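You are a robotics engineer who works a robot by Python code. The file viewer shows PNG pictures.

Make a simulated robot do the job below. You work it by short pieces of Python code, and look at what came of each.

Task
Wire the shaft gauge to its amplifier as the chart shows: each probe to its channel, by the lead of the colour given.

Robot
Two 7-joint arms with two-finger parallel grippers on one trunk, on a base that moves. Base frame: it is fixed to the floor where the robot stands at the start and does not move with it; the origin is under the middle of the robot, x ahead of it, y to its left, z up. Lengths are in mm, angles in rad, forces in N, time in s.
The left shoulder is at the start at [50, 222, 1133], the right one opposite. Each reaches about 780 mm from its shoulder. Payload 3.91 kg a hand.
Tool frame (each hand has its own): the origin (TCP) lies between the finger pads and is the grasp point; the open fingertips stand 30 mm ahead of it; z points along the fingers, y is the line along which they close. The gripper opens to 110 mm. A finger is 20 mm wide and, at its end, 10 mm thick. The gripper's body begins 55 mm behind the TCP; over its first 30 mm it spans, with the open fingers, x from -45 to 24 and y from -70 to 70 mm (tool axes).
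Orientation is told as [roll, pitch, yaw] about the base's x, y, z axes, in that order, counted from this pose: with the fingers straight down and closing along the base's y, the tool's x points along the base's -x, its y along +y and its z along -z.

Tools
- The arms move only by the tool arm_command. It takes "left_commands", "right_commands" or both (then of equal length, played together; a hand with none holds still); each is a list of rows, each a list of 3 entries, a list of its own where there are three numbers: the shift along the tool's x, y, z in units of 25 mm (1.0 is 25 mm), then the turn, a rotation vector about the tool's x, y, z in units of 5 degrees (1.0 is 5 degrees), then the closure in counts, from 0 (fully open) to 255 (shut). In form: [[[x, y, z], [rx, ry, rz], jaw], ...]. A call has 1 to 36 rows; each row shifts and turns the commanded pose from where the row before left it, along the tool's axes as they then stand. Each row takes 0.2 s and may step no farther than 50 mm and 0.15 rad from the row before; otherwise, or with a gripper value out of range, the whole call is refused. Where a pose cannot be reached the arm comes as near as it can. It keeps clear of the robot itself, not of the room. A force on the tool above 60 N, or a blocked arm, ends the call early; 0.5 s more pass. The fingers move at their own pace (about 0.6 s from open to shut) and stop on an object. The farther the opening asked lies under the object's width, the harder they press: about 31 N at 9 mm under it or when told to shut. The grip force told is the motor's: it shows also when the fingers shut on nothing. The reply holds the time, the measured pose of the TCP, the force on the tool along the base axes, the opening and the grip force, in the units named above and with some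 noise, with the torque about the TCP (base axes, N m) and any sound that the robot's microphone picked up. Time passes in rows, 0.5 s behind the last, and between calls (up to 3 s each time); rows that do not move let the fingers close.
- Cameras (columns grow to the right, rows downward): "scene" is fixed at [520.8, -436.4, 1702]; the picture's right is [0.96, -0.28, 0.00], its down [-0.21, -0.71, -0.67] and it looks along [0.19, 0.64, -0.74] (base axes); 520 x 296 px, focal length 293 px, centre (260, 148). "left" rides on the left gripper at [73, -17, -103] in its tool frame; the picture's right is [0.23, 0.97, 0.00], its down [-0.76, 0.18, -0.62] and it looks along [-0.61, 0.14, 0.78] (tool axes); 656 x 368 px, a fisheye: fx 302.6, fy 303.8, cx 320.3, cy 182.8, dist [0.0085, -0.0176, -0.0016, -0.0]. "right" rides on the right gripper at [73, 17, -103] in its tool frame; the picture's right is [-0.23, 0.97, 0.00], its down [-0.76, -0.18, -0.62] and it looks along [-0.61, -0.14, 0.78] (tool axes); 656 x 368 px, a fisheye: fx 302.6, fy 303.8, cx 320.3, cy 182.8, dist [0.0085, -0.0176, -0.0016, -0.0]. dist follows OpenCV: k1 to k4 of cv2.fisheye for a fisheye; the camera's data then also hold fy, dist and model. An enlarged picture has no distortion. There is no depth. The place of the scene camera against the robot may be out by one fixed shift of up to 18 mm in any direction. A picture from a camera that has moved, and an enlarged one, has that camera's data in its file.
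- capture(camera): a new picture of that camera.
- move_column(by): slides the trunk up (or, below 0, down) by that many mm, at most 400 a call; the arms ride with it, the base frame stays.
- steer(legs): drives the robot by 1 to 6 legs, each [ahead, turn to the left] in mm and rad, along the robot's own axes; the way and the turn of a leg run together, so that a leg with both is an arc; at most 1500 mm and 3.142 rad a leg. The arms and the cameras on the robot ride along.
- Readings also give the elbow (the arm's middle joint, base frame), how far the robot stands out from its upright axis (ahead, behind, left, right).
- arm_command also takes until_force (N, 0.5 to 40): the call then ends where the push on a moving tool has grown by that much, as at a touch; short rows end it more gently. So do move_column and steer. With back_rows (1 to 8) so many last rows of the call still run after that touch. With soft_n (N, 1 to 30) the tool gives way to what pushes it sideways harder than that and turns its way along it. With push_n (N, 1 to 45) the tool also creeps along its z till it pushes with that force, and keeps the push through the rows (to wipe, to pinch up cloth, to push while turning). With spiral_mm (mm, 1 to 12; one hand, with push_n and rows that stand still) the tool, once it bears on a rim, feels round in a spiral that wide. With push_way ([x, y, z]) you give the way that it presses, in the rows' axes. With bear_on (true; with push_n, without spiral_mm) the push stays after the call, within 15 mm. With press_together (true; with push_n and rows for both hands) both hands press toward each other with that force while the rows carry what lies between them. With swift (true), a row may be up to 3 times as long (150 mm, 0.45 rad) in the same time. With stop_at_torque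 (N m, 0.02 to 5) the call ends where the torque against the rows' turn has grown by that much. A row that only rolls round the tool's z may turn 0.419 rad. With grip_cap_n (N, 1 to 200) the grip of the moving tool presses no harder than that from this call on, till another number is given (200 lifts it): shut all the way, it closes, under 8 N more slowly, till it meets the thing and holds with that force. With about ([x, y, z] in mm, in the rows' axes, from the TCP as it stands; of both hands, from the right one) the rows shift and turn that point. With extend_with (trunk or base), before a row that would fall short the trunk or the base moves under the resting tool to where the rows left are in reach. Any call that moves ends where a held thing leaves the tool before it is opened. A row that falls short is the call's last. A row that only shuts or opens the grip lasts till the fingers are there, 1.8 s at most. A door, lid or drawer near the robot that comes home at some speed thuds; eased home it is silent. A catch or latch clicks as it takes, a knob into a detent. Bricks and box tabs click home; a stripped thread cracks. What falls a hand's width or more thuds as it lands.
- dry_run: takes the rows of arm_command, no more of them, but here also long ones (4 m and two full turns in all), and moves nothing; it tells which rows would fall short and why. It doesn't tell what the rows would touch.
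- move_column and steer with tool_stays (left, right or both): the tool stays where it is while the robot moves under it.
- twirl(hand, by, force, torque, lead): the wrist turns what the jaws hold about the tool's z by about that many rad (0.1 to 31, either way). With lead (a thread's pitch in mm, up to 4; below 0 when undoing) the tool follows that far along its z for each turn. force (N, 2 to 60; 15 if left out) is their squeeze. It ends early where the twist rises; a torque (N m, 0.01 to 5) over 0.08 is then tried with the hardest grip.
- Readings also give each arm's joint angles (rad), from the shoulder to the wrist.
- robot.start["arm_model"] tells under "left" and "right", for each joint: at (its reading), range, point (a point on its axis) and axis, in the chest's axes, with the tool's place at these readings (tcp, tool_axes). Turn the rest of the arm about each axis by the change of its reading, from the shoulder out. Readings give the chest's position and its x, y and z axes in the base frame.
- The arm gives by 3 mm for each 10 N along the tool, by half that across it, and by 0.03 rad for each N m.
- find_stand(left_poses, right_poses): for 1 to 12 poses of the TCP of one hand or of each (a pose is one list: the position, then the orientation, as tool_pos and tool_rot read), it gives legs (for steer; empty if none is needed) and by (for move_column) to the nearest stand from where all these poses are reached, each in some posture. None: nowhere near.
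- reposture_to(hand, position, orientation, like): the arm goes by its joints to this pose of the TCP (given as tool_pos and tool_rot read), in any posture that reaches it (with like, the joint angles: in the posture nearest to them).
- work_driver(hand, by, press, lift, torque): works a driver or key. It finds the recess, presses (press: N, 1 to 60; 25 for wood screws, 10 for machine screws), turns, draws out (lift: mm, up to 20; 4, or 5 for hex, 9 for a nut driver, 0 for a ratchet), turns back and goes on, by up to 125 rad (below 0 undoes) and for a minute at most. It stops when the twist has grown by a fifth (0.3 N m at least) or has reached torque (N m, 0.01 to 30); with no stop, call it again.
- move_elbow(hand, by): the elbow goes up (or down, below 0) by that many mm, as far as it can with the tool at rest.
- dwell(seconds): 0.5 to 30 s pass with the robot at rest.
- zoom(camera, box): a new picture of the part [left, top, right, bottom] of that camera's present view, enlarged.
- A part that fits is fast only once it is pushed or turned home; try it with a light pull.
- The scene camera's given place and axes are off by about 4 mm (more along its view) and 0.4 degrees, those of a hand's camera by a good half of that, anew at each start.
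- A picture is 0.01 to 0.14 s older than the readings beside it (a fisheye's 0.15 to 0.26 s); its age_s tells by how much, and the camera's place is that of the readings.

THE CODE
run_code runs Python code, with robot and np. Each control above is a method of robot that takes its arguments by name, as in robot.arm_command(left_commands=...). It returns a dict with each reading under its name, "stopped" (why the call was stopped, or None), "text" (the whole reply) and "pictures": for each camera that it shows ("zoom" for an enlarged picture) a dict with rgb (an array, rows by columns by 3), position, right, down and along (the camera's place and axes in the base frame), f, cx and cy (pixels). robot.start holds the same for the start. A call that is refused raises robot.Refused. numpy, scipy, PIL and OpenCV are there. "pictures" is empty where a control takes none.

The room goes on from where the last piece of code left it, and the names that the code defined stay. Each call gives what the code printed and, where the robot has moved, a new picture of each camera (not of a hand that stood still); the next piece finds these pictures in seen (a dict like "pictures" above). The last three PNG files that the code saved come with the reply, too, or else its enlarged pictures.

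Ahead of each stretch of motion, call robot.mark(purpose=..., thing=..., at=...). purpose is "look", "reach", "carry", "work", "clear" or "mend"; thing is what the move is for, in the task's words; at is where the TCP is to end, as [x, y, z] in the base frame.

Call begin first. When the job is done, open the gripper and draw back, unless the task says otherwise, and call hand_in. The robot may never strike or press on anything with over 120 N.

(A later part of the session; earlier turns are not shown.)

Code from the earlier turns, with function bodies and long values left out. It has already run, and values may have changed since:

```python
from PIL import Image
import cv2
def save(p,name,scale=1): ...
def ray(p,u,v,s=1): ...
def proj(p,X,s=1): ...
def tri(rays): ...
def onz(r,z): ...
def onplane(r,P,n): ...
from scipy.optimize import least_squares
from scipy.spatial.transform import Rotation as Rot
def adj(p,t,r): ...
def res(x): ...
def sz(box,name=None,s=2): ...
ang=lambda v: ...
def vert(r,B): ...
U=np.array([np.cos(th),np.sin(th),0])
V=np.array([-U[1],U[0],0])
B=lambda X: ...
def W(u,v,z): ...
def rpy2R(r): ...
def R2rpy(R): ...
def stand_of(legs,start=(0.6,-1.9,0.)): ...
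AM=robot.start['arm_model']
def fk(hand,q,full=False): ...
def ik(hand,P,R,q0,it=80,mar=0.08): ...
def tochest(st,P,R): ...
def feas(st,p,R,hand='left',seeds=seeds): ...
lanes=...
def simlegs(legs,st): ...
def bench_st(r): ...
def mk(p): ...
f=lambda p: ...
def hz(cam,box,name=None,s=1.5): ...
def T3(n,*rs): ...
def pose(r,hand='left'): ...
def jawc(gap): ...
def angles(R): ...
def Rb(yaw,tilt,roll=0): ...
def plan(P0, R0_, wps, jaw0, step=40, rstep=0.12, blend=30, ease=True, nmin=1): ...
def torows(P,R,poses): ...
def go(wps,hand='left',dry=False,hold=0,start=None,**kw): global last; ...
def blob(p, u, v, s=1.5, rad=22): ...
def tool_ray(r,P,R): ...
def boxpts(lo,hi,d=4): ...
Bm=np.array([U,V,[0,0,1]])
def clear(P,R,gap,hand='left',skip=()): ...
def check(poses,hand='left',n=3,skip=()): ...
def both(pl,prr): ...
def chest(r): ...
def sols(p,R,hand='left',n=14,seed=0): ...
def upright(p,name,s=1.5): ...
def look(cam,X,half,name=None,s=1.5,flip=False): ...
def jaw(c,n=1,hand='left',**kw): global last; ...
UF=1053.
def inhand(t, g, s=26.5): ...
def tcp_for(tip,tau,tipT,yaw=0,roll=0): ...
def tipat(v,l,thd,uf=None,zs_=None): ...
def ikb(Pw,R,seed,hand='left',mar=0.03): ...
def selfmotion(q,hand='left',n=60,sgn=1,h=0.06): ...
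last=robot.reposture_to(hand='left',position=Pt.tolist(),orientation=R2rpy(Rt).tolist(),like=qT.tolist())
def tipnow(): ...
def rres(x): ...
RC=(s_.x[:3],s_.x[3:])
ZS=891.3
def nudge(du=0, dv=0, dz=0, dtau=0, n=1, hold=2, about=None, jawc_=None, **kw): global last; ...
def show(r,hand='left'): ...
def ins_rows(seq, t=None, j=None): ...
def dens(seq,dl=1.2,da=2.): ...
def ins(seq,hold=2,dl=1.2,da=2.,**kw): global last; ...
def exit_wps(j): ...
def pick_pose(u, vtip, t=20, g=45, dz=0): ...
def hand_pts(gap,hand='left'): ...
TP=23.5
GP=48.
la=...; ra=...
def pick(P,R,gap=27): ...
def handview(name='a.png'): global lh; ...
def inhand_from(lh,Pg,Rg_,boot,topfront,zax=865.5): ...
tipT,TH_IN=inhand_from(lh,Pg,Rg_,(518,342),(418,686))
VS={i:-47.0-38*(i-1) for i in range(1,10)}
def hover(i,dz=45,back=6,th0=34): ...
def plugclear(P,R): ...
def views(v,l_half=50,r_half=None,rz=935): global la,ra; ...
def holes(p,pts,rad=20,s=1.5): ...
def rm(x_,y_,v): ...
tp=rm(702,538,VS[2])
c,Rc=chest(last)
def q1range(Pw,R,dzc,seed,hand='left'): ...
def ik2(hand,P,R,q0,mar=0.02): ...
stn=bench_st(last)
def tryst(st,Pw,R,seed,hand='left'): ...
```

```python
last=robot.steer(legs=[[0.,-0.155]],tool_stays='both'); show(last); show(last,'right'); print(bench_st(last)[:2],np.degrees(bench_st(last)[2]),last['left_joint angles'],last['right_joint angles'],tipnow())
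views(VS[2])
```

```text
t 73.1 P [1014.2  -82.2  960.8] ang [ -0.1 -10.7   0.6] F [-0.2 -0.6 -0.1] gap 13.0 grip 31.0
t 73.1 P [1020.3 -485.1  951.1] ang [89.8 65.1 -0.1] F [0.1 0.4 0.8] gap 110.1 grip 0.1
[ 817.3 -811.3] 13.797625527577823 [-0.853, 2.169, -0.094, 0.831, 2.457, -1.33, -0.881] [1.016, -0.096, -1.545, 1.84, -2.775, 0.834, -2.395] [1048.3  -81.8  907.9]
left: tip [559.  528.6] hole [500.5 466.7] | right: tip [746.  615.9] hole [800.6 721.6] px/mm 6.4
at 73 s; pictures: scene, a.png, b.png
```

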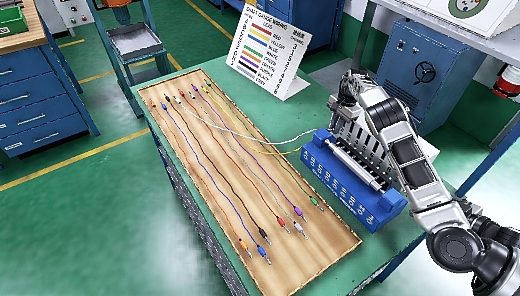

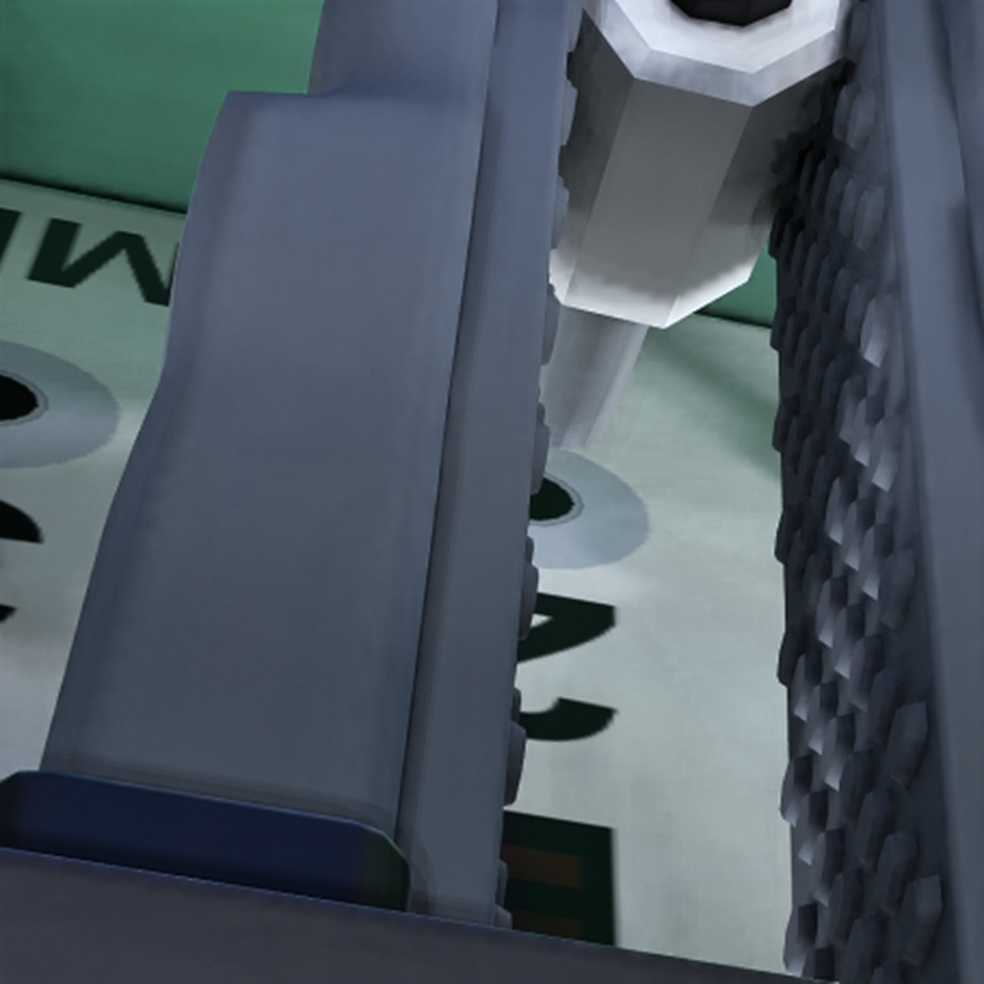

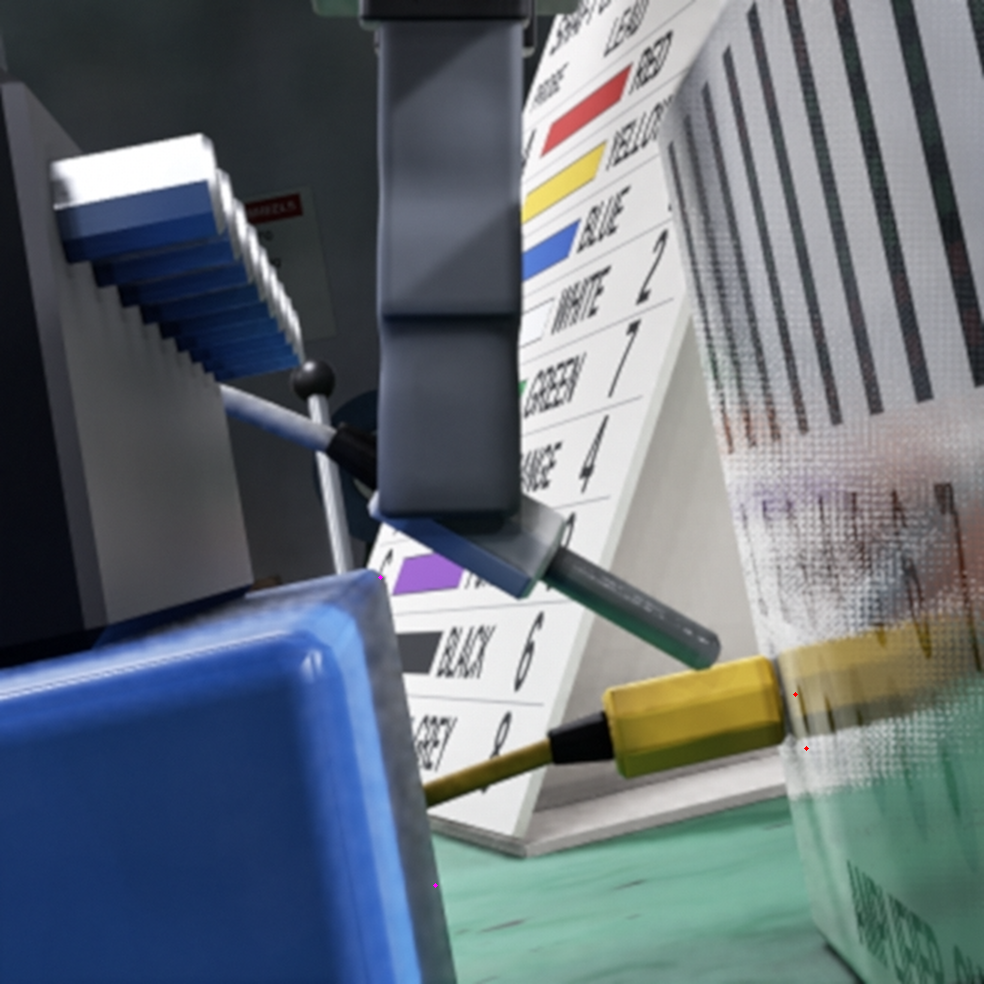

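```python
def pix_rays(p):
    h,w=p['rgb'].shape[:2]; yy,xx=np.mgrid[:h,:w]
    d=((xx+.5-p['cx'])/p['f'])[...,None]*p['right']+((yy+.5-p['cy'])/p['f'])[...,None]*p['down']+p['along']
    return d
def projN(p,X):
    d=X-p['position']; z=d@p['along']; return p['cx']+p['f']*(d@p['right'])/z-.5,p['cy']+p['f']*(d@p['down'])/z-.5
def hp(p):
    g=np.asarray(p['rgb']).astype(np.float32).mean(2); return cv2.GaussianBlur(g,(0,0),1.2)/(cv2.GaussianBlur(g,(0,0),9)+5)
def register(p,ref,v):
    d=pix_rays(p); t=(UF-p['position']@U)/(d@U); X=p['position']+d*t[...,None]; b=X@Bm.T
    mx,my=projN(ref,X); sc=p['f']/ref['f']
    Wp=cv2.remap(hp(ref),mx.astype(np.float32),my.astype(np.float32),cv2.INTER_LINEAR); I=hp(p)
    m=(t>0)&(b[...,1]<min(v-20,-90))&(b[...,1]>max(v-170,-372))&(b[...,2]>922)&(b[...,2]<985)&(mx>3)&(my>3)&(mx<ref['rgb'].shape[1]-4)&(my<ref['rgb'].shape[0]-4)
    m[:22]=m[-22:]=False; m[:,:22]=m[:,-22:]=False
    ys,xs=np.nonzero(m); a=Wp[ys,xs]-Wp[ys,xs].mean(); best=(-9,0,0)
    for dy in range(-20,21):
        for dx in range(-20,21):
            q=I[ys+dy,xs+dx]; q=q-q.mean(); s=(a@q)/np.sqrt((a@a)*(q@q))
            if s>best[0]: best=(s,dx,dy)
    q=dict(p); q['cx']=p['cx']+best[1]; q['cy']=p['cy']+best[2]; return q,best
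REF=adj(look('right',W(1040,-200,935),70,None,flip=True),*RC)
save(REF,'c.png',1.5)
print([ (i,proj(REF,W(UF,VS[i],ZS),1.5)) for i in (1,2,6,7,8,9)])
print('yellow shoulder',rm(778,700,VS[1]),'boot end',rm(550,747,VS[1]),'gauge edge',rm(378,571,-78))
tp=rm(714,655,-82); sh=rm(547,562,-82); bt=rm(335,438,-82); print(tp,sh,bt,np.degrees(np.arctan2(*(bt-tp)[[2,0]]*[1,-1])),np.linalg.norm(bt-tp))
```

```text
[(1, array([541.7, 630.4])), (2, array([556.5, 637.6])), (6, array([646.1, 681.2])), (7, array([681.3, 698.3])), (8, array([725.6, 719.8])), (9, array([783. , 747.7]))]
yellow shoulder [1053.8  -47.   892.6] boot end [1016.2  -47.   893.2] gauge edge [994.7 -78.  925.9]
[1042.4  -82.   903.3] [1020.1  -82.   922. ] [991.8 -82.  946.7] 40.65899366303085 66.59567975807651
at 73 s; pictures: c.png
```

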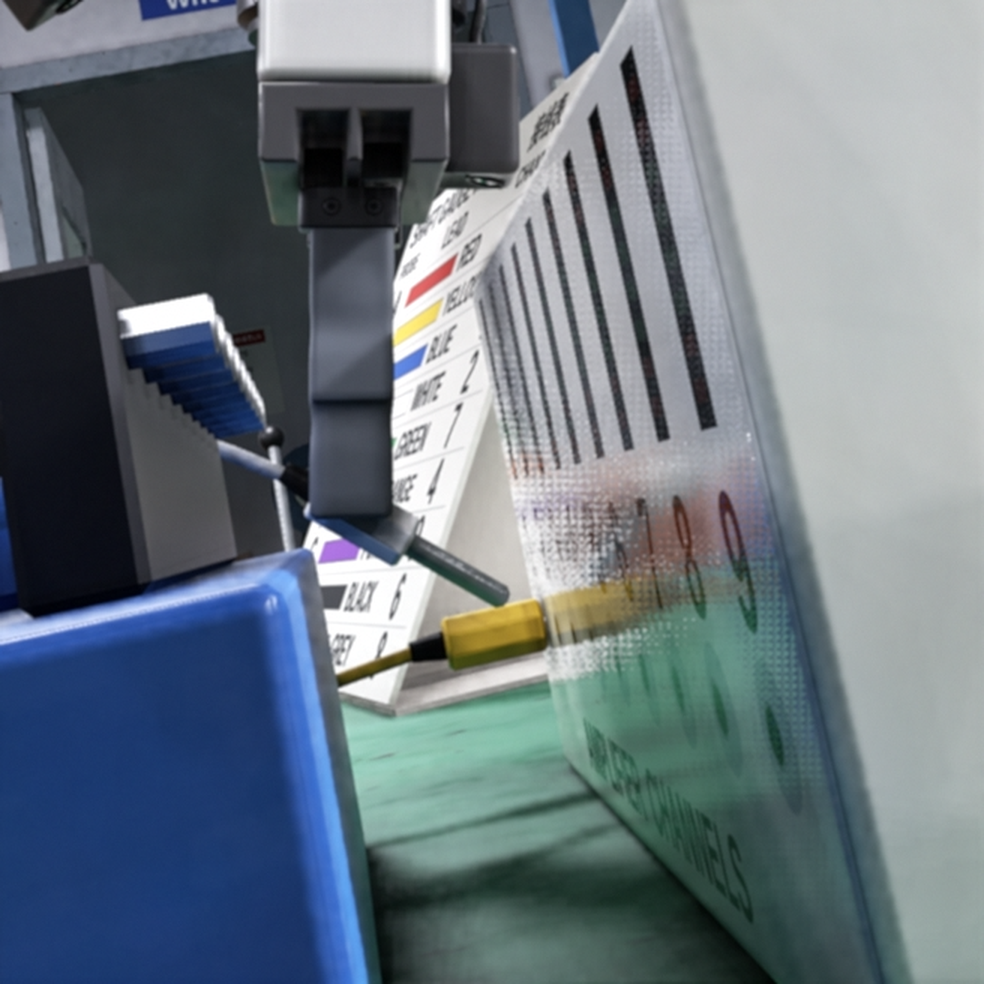

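```python
ob=[(REF,W(UF,VS[i],ZS),uv) for i,uv in [(9,(775,735)),(8,(720,708)),(7,(678,688)),(6,(644,672)),(1,(544,622))]]
s_=least_squares(rres,np.zeros(6),x_scale=[1,1,1,.003,.003,.003]); print(s_.x.round(4).tolist(),s_.fun[:10])
REF=adj(REF,s_.x[:3],s_.x[3:])
def views(v,l_half=50,r_half=None,rz=930,left=True):
    global la,ra
    if left: la=look('left',W(UF,v,ZS+4),l_half,'a.png',s=1.2)
    if r_half is None: r_half=float(np.clip(302*68/(v+610),36,85))
    ra=adj(look('right',W(1020,v,rz),r_half,None,flip=True),*RC)
    ra,best=register(ra,REF,v)
    im=np.ascontiguousarray(cv2.resize(np.asarray(ra['rgb'],np.uint8),None,fx=1.5,fy=1.5,interpolation=cv2.INTER_LANCZOS4))
    for z_ in (ZS+4,ZS-4): cv2.circle(im,tuple(proj(ra,W(UF,v,z_),1.5).astype(int).tolist()),2,(255,0,0),-1)
    for z_ in (880,925): cv2.circle(im,tuple(proj(ra,W(995,v,z_),1.5).astype(int).tolist()),2,(255,0,255),-1)
    Image.fromarray(im).save('b.png')
    print('reg',np.round(best,2),'right: tip',proj(ra,W(*tipnow()),1.5),'hole',proj(ra,W(UF,v,ZS),1.5),'px/mm',round(1.5*ra['f']/(v+610),1))
def side(tip,sh,v):
    # plug from the side picture; sets the in-hand model
    global tipT,TH_IN
    a=rm(*tip,v); b=rm(*sh,v); thd=np.degrees(np.arctan2(b[2]-a[2],a[0]-b[0]))
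    P,R=pose(last); tipT=R.T@(W(*a)-P); tipT[1]=0; TH_IN=angles(R)[1]+thd
    print('tip',a,'pitch',round(thd,1),'t',round(TH_IN,1),'tipT',tipT); return a,thd
views(VS[2],left=False)
```

```text
[1.9769, -0.3383, -1.2652, -0.0011, -0.0004, 0.005] [ 0.2  0.2  0.2  0.3 -0.2 -0.2 -0.  -0.5 -0.2  0.2]
reg [ 0.9  0.  -8. ] right: tip [752.6 577.7] hole [810.1 689.1] px/mm 6.7
at 73 s; pictures: b.png
```

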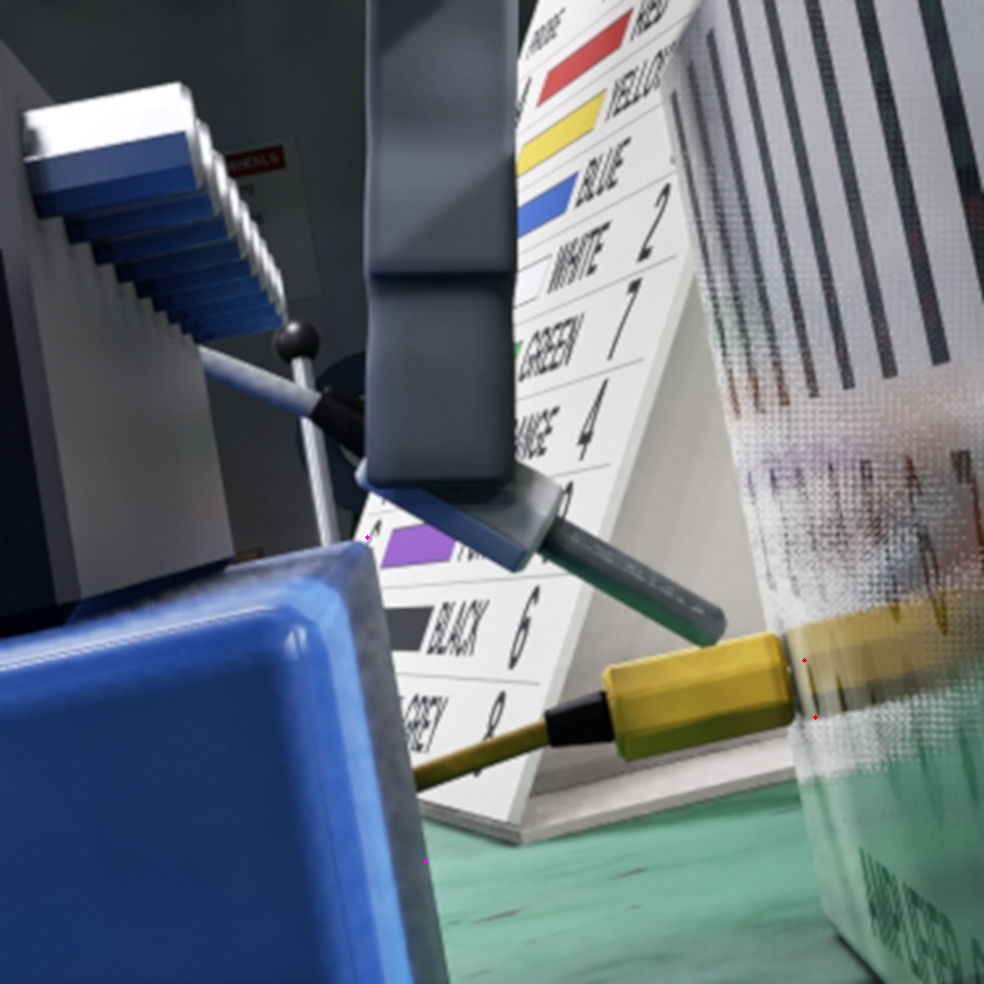

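```python
def lat(uv,s=1.2):
    # sideways offset of the hole from the pin's plane, from the left picture
    P,R=pose(last); X=onplane(ray(la,*uv,s),W(UF+1.5,0,0),U); y=(R.T@(X-P))[1]+0.5; print('hole',B(X),'dv',round(y,1)); return y
a,thd=side((720,633),(543,533),-82)
dv=lat((522,502),1.5)
nudge(du=UF-2.5-a[0],dv=dv,dz=ZS+1.7-a[2],dtau=thd-34,n=5,hold=2,until_force=5)
views(VS[2])
```

```text
tip [1042.1  -82.   901.4] pitch 40.3 t 29.6 tipT [-38.5   0.   53.2]
hole [1054.5  -83.2  893.2] dv -1.0
t 74.6 P [1015.1  -83.   949.4] ang [-0.1 -4.4  0.4] F [-0.5  0.6 -0.2] gap 13.0 grip 31.0
   tip [1049.4  -82.7  893.4] T [0.02, 0.03, -0.05]
reg [ 0.9  4.  -9. ] right: tip [787.2 677.2] hole [816.1 687.8] px/mm 6.7
at 75 s; pictures: scene, left, a.png, b.png
```

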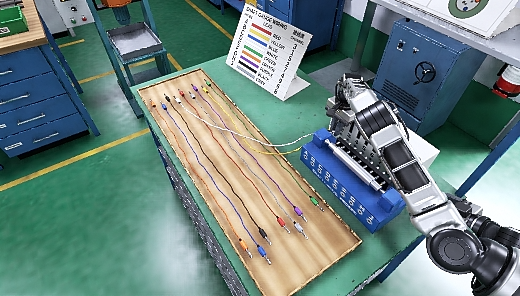

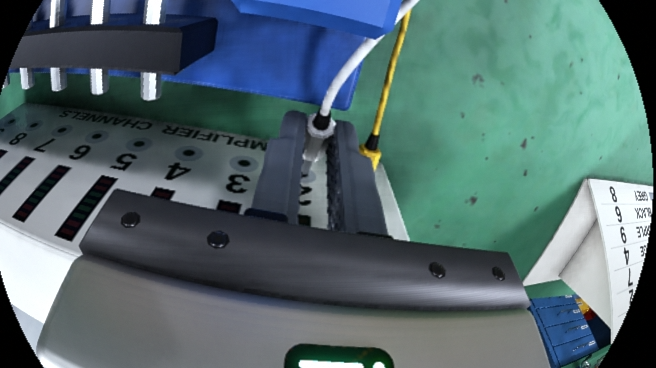

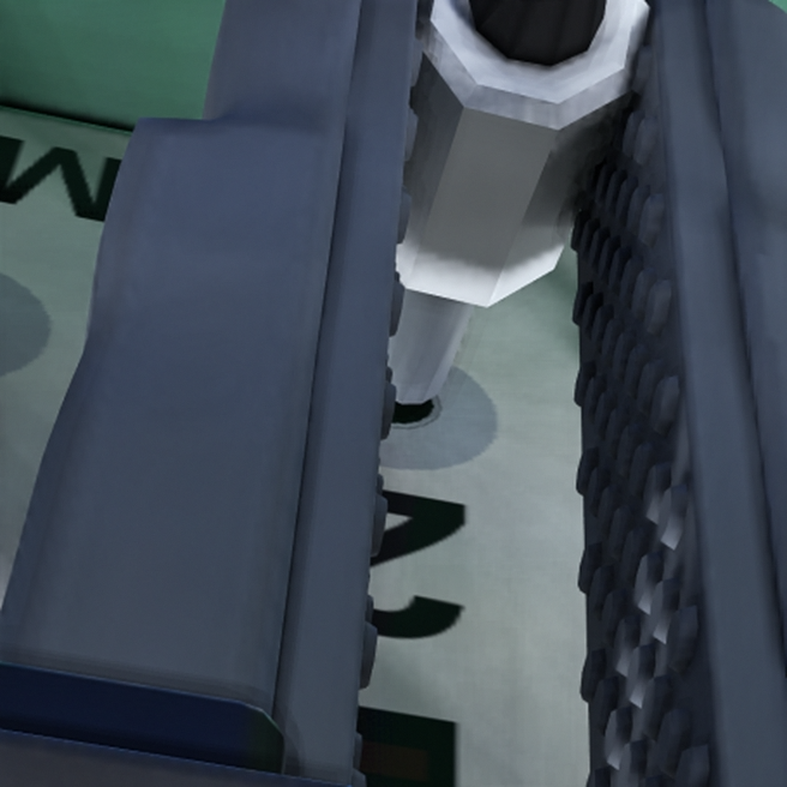

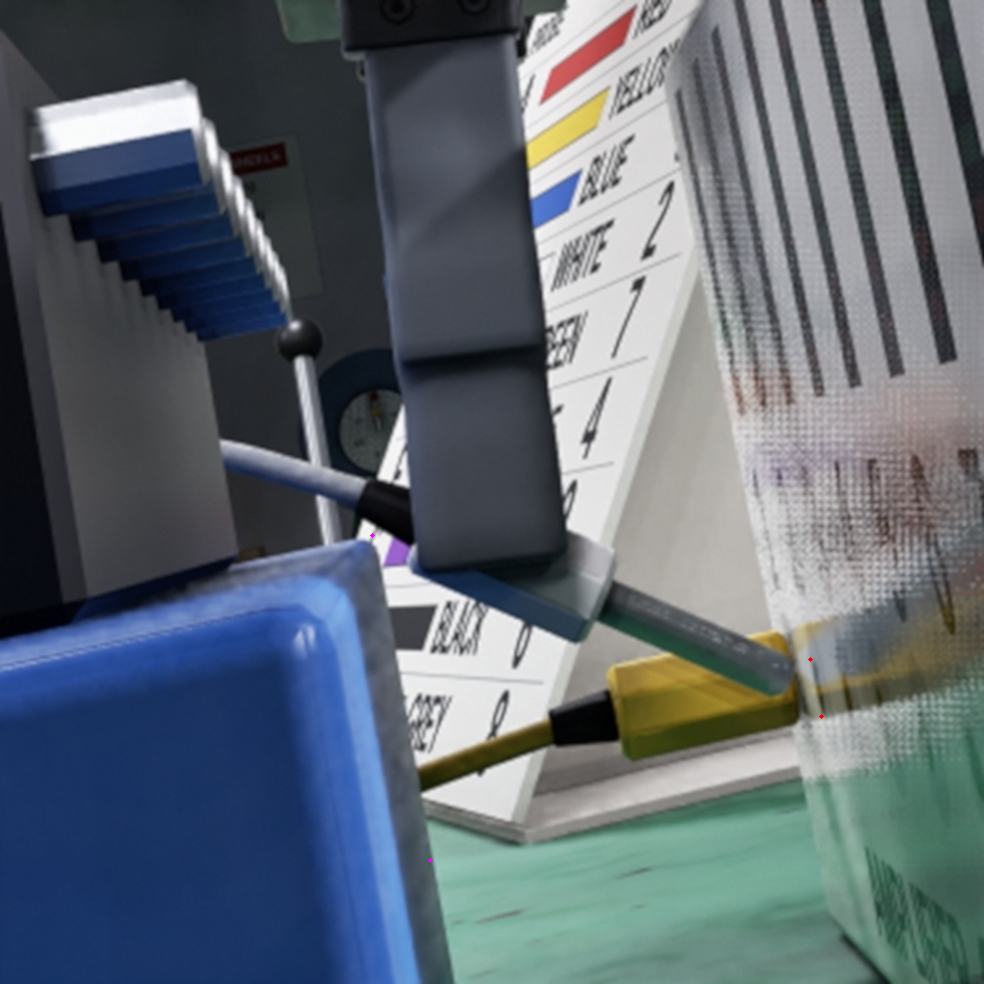

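```python
a,thd=side((792,679),(602,601),VS[2])
robot.mark(purpose='work',thing='white lead into channel 2',at=list(tcp_for(tipat(VS[2],28,0),17,tipT)[0]))
ins([(-3.6,34),(2,33),(4,28),(5.5,23)],until_force=8)
views(VS[2])
```

```text
tip [1049.9  -85.   893.2] pitch 33.4 t 29.1 tipT [-38.9   0.   53.4]
t 77.6 P [1014.3  -82.3  941.7] ang [-0.5  4.9  0.6] F [-0.3 -2.4  3.7] gap 12.9 grip 31.2
    ["stopped in row 12 (left hand): the force on the tool changed by as much as was asked; the commanded pose now lies on the row's line, as far along as the tool got"]
   tip [1057.6  -82.1  891.8] T [-0.02, 0.14, 0.02] 13
reg [  0.9  -1.  -20. ] right: tip [836.6 658.2] hole [808.4 669.9] px/mm 6.7
at 78 s; pictures: scene, left, a.png, b.png
```

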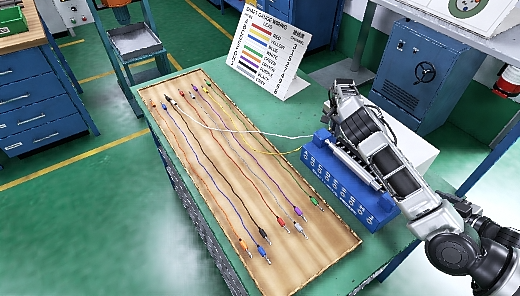

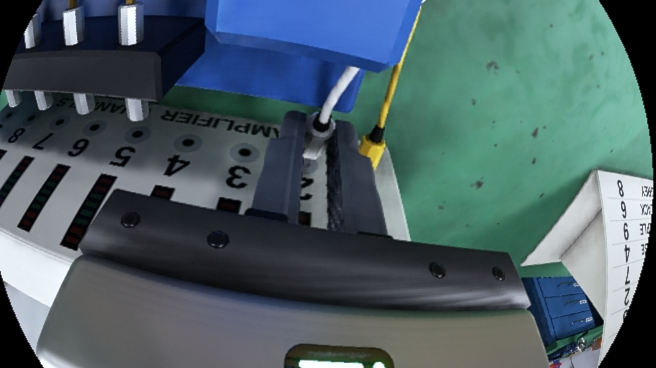

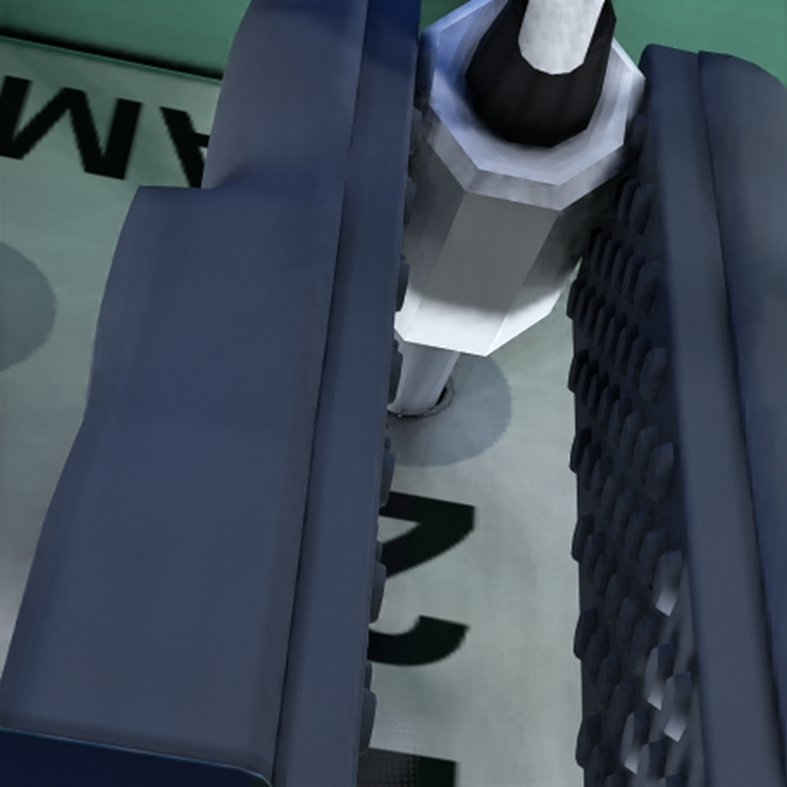

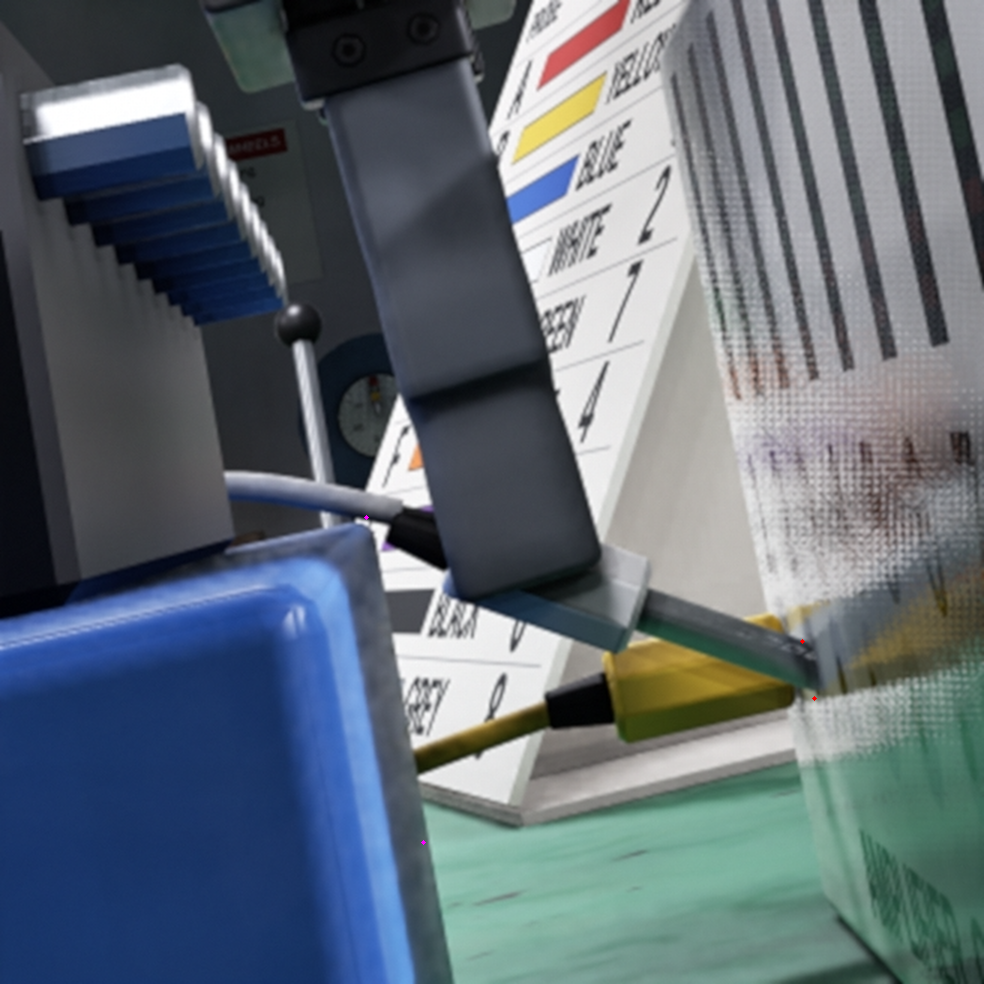

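```python
lt=hz('left',[250,20,430,200],'a.png',1.4)
rt=adj(look('right',W(1000,-85,925),25,'b.png',s=1.4,flip=True),*RC)
s1=sz([270,105,345,160],'c.png',2)
print(last['left_joint angles'],last['left_wrist_force'],last['left_wrist_torque'])
```

```text
[-0.574, 1.979, -0.117, 1.005, 2.356, -1.145, -0.871] [0.4, -2.4, 3.7] [-0.06, 0.13, 0.02]
at 78 s; pictures: a.png, b.png, c.png
```

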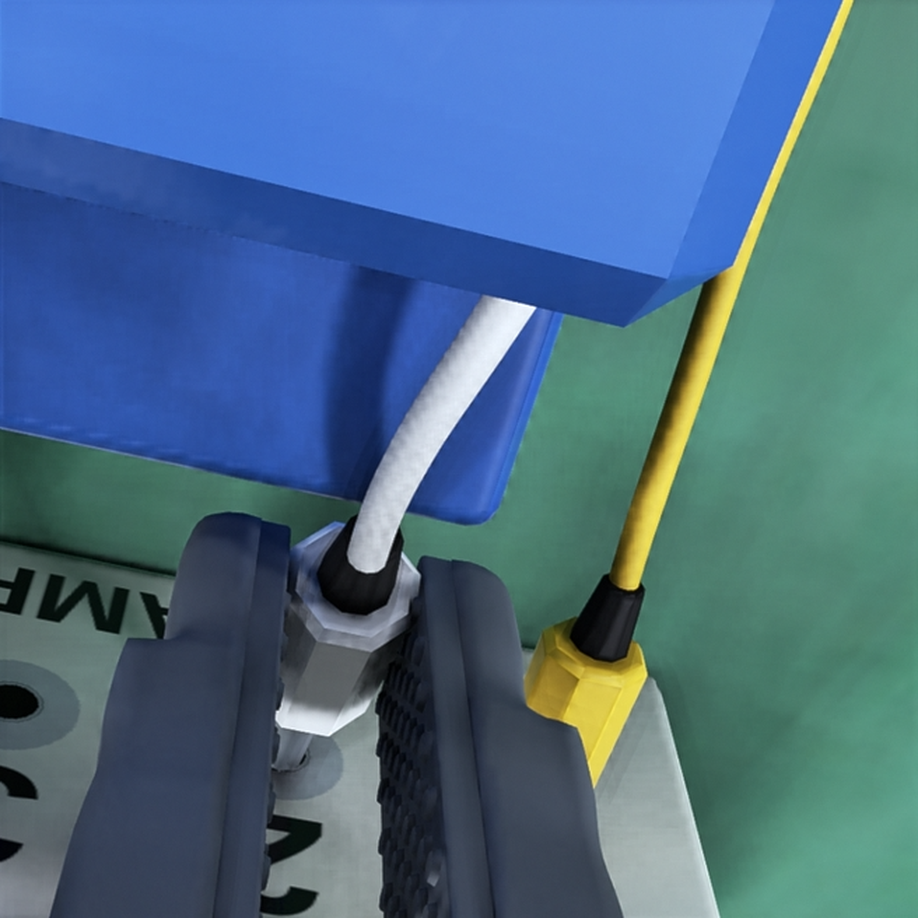

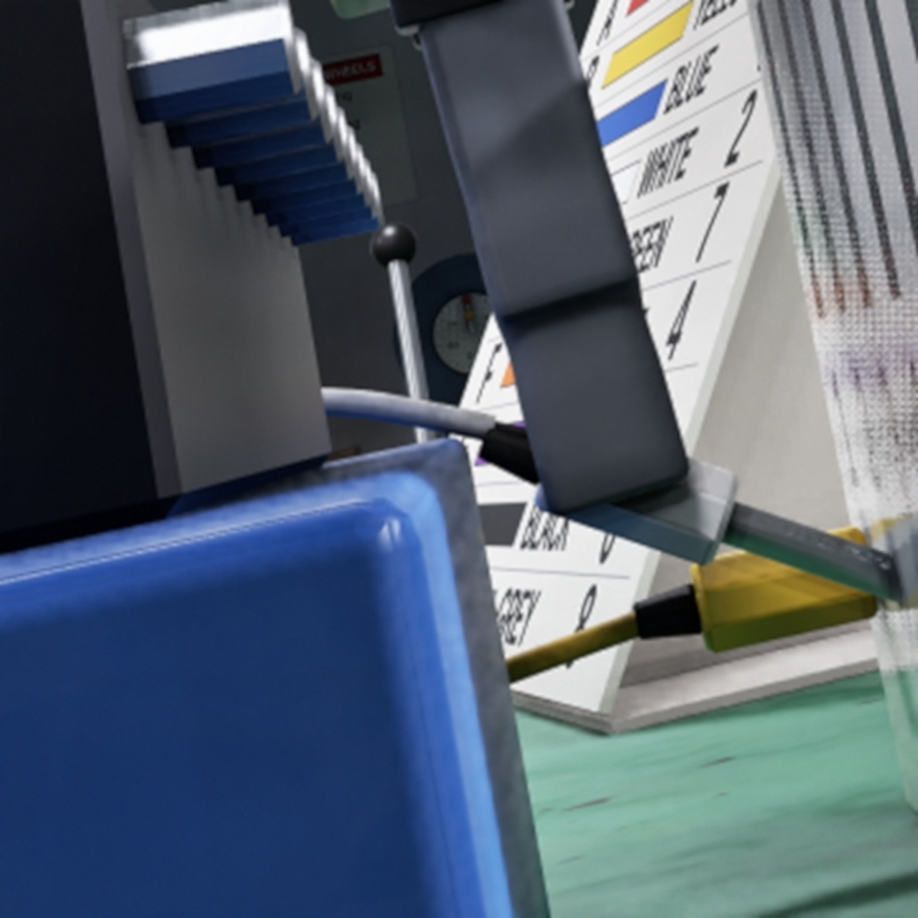

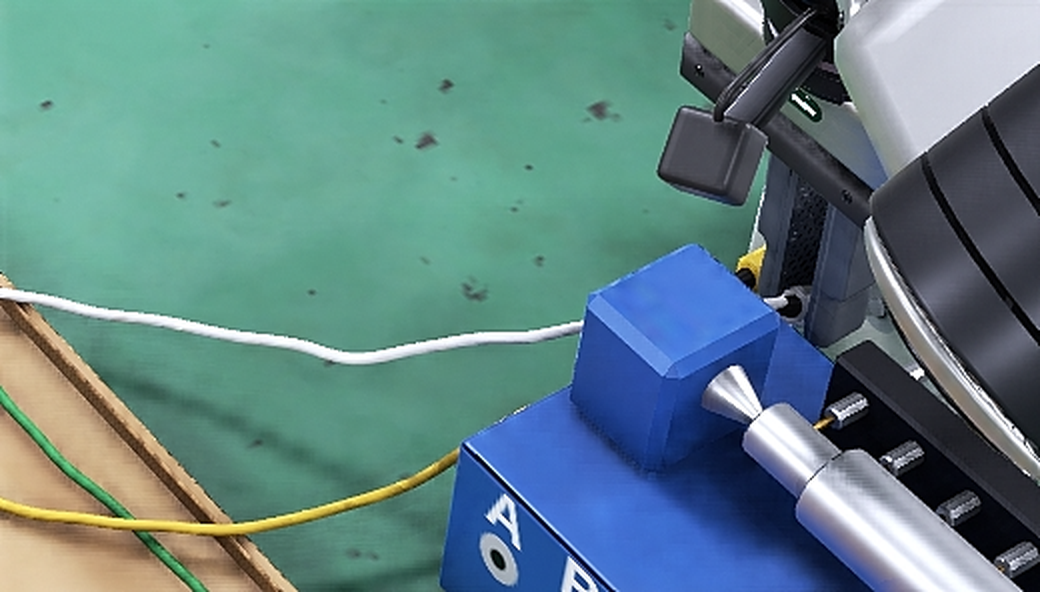

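```python
sh=rm(637,608,VS[2]); bt=rm(392,523,VS[2]); print(sh,bt,np.degrees(np.arctan2(bt[2]-sh[2],sh[0]-bt[0])),sh+(sh-bt)/np.linalg.norm(sh-bt)*29)
nudge(du=3.5,dz=-1.8,n=5,hold=4,until_force=10)
views(VS[2],left=False)
```

```text
[1030.5  -85.   904.8] [998.4 -85.  923.6] 30.308242779601443 [1055.6  -85.   890.1]
t 79.5 P [1015.5  -82.9  941.9] ang [-0.5  4.7  0.7] F [-5.  -1.4  7.7] gap 12.9 grip 30.8
   tip [1058.7  -82.5  891.9] T [-0.06, 0.22, -0.02]
reg [  0.9   1.  -20. ] right: tip [846.4 657.2] hole [811.  670.8] px/mm 6.7
at 80 s; pictures: scene, b.png
```

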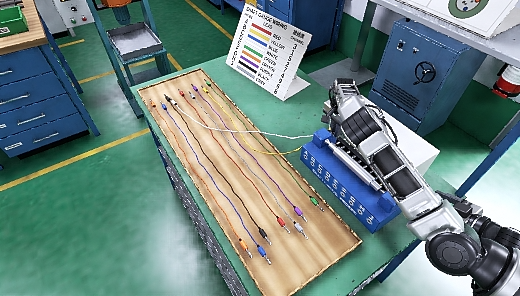

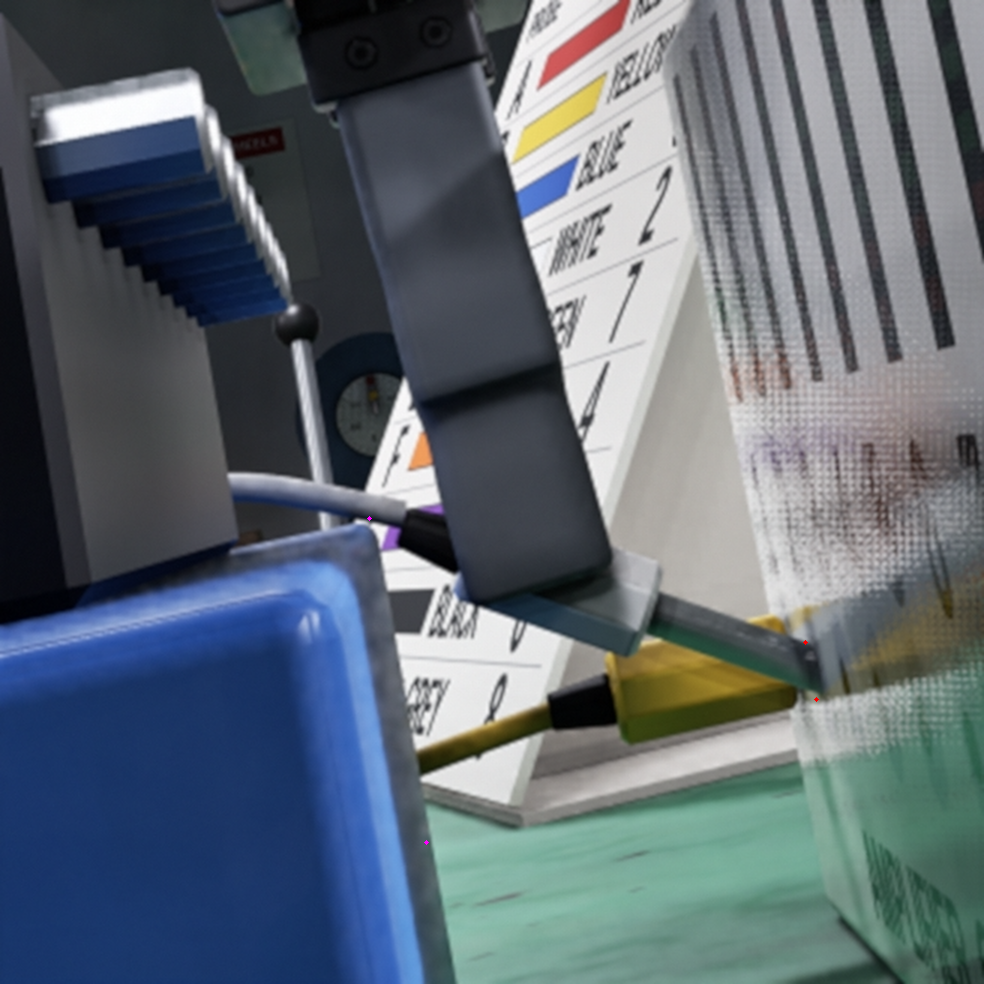

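```python
nudge(du=4,dz=-3.5,n=6,hold=3,until_force=18)
views(VS[2],left=False)
```

```text
t 81.5 P [1016.7  -84.   941.7] ang [-0.5  4.5  0.7] F [-9.9 -3.1 14.1] gap 12.9 grip 30.8
   tip [1059.7  -83.7  891.5] T [-0.07, 0.24, -0.02]
reg [ 0.9  7.  -4. ] right: tip [864.2 682.1] hole [820.2 694.5] px/mm 6.7
at 82 s; pictures: scene, b.png
```

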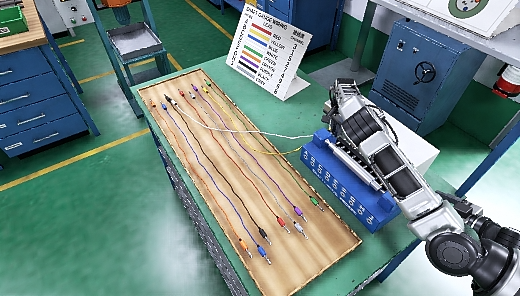

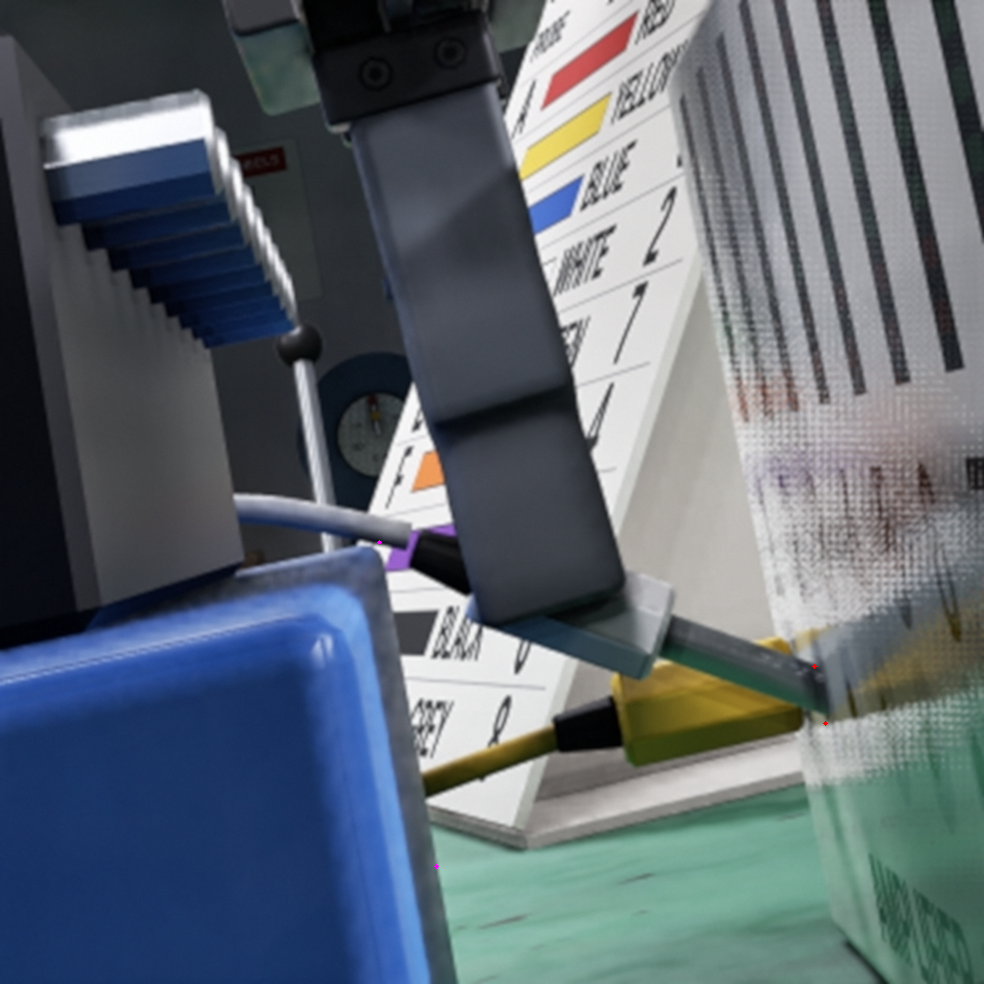

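```python
l_a=hz('left',[300,55,400,155],'a.png',1.4)
s2=sz([140,70,230,125],'b.png',2.2)
nudge(du=-4.5,dz=4.5,n=3,hold=2)
rt=adj(look('right',W(1000,-70,905),25,'c.png',s=1.4,flip=True),*RC)
```

```text
t 82.6 P [1015.8  -83.   942.4] ang [-0.4  4.7  0.7] F [-4.  -1.7  6.1] gap 12.9 grip 30.7
   tip [1059.   -82.5  892.4] T [-0.04, 0.2, 0.06]
at 83 s; pictures: scene, a.png, b.png, c.png
```

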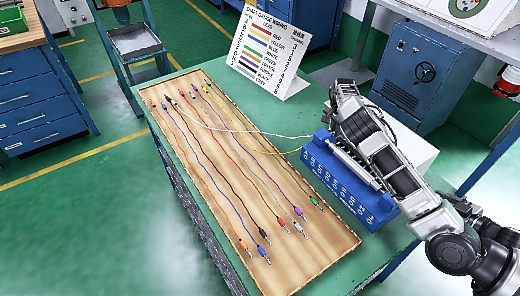

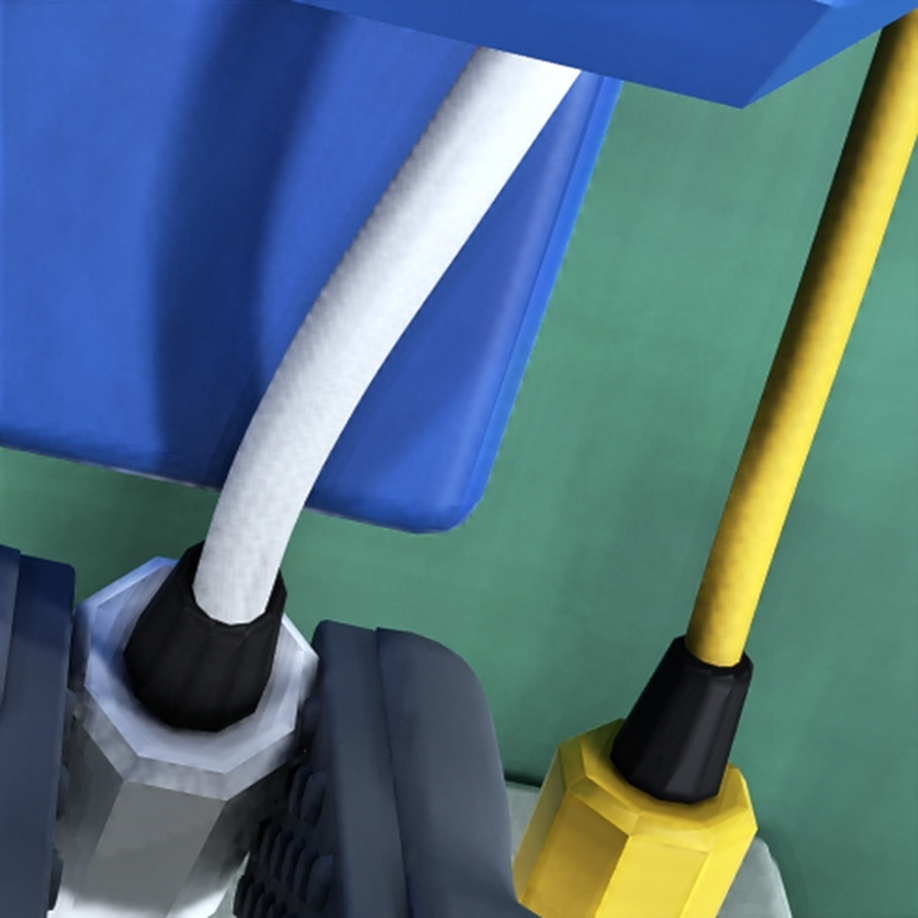

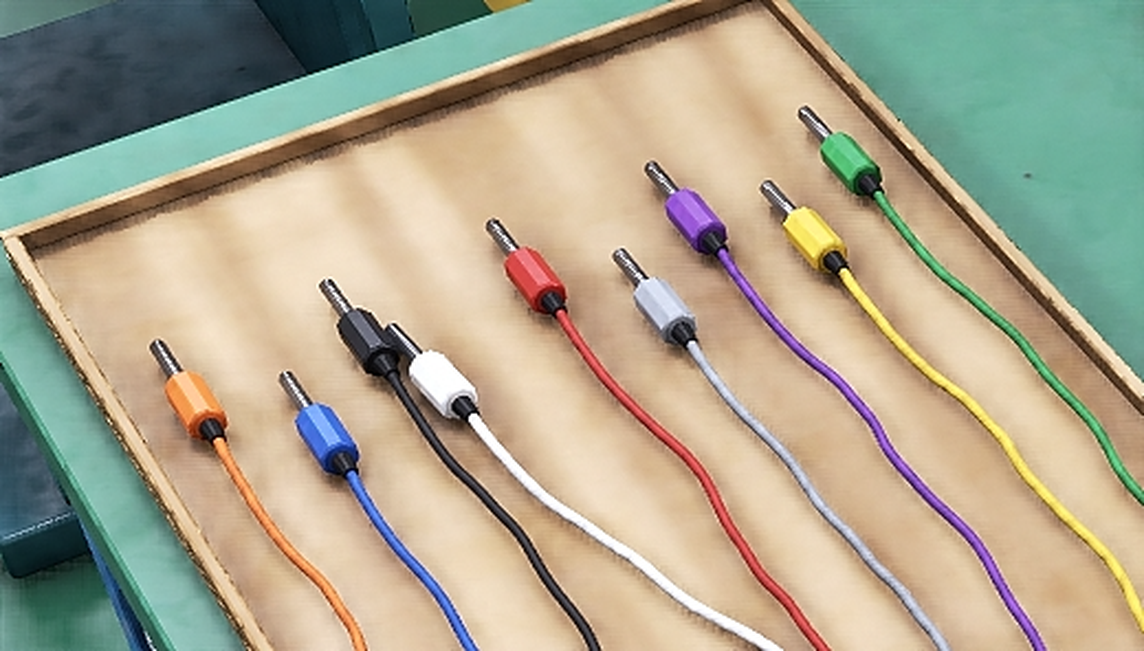

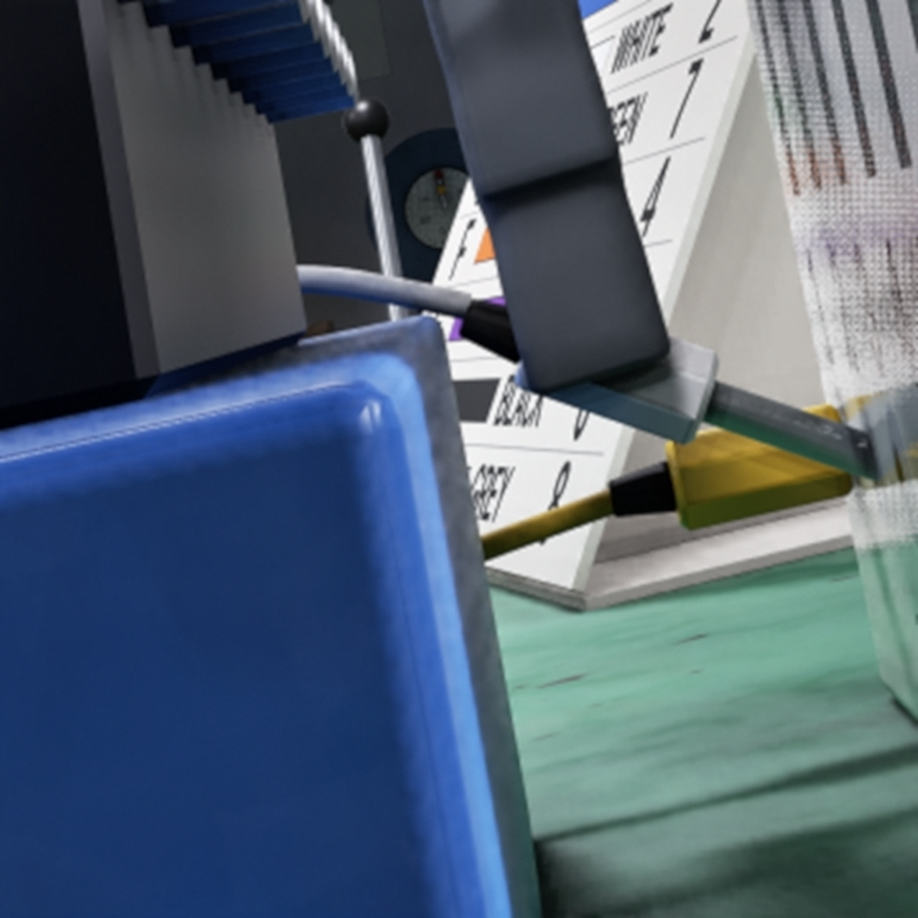

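```python
robot.mark(purpose='mend',thing='white lead',at=list(pose(last)[0]+W(-12,0,25)))
nudge(du=-10,dz=9,n=3,hold=0)
nudge(du=-3,dz=16,n=2,hold=1)
views(VS[2],left=False)
Rr2=Rb(90,55)
wr=[(W(1016,-470,925),Rb(90,58),255),(W(1014,-437,897),Rr2,255)]
prr=plan(*pose(last,'right'),wr,0,step=12); check(prr,'right')
prr2=prr+plan(prr[-1][0],prr[-1][1],[(W(955,-437,897),Rr2,255)],255,step=15)
print(robot.dry_run(right_commands=torows(*pose(last,'right'),prr2))['text'],len(prr))
```

```text
t 83.8 P [1013.2  -81.7  943.3] ang [-0.6  6.   0.7] F [17.6  0.4 -9.3] gap 12.9 grip 30.9
   tip [1057.5  -81.6  894.2] T [0.05, -0.25, 0.01]
t 85.0 P [1003.7  -83.3  964.9] ang [-0.5  5.1  0.7] F [-0.6  0.7  0.3] gap 12.9 grip 31.0
   tip [1047.3  -83.   915.2] T [0.02, -0.02, 0.0]
reg [ 0.9  2.  -7. ] right: tip [739.5 530.6] hole [813.7 691.1] px/mm 6.7
clear [(4.0, 7, ('finger', 'gauge')), (18.6, 7, ('finger', 'table')), (25.6, 0, ('finger', 'blkR'))]
every row is in reach 8
at 85 s; pictures: scene, left, b.png
```

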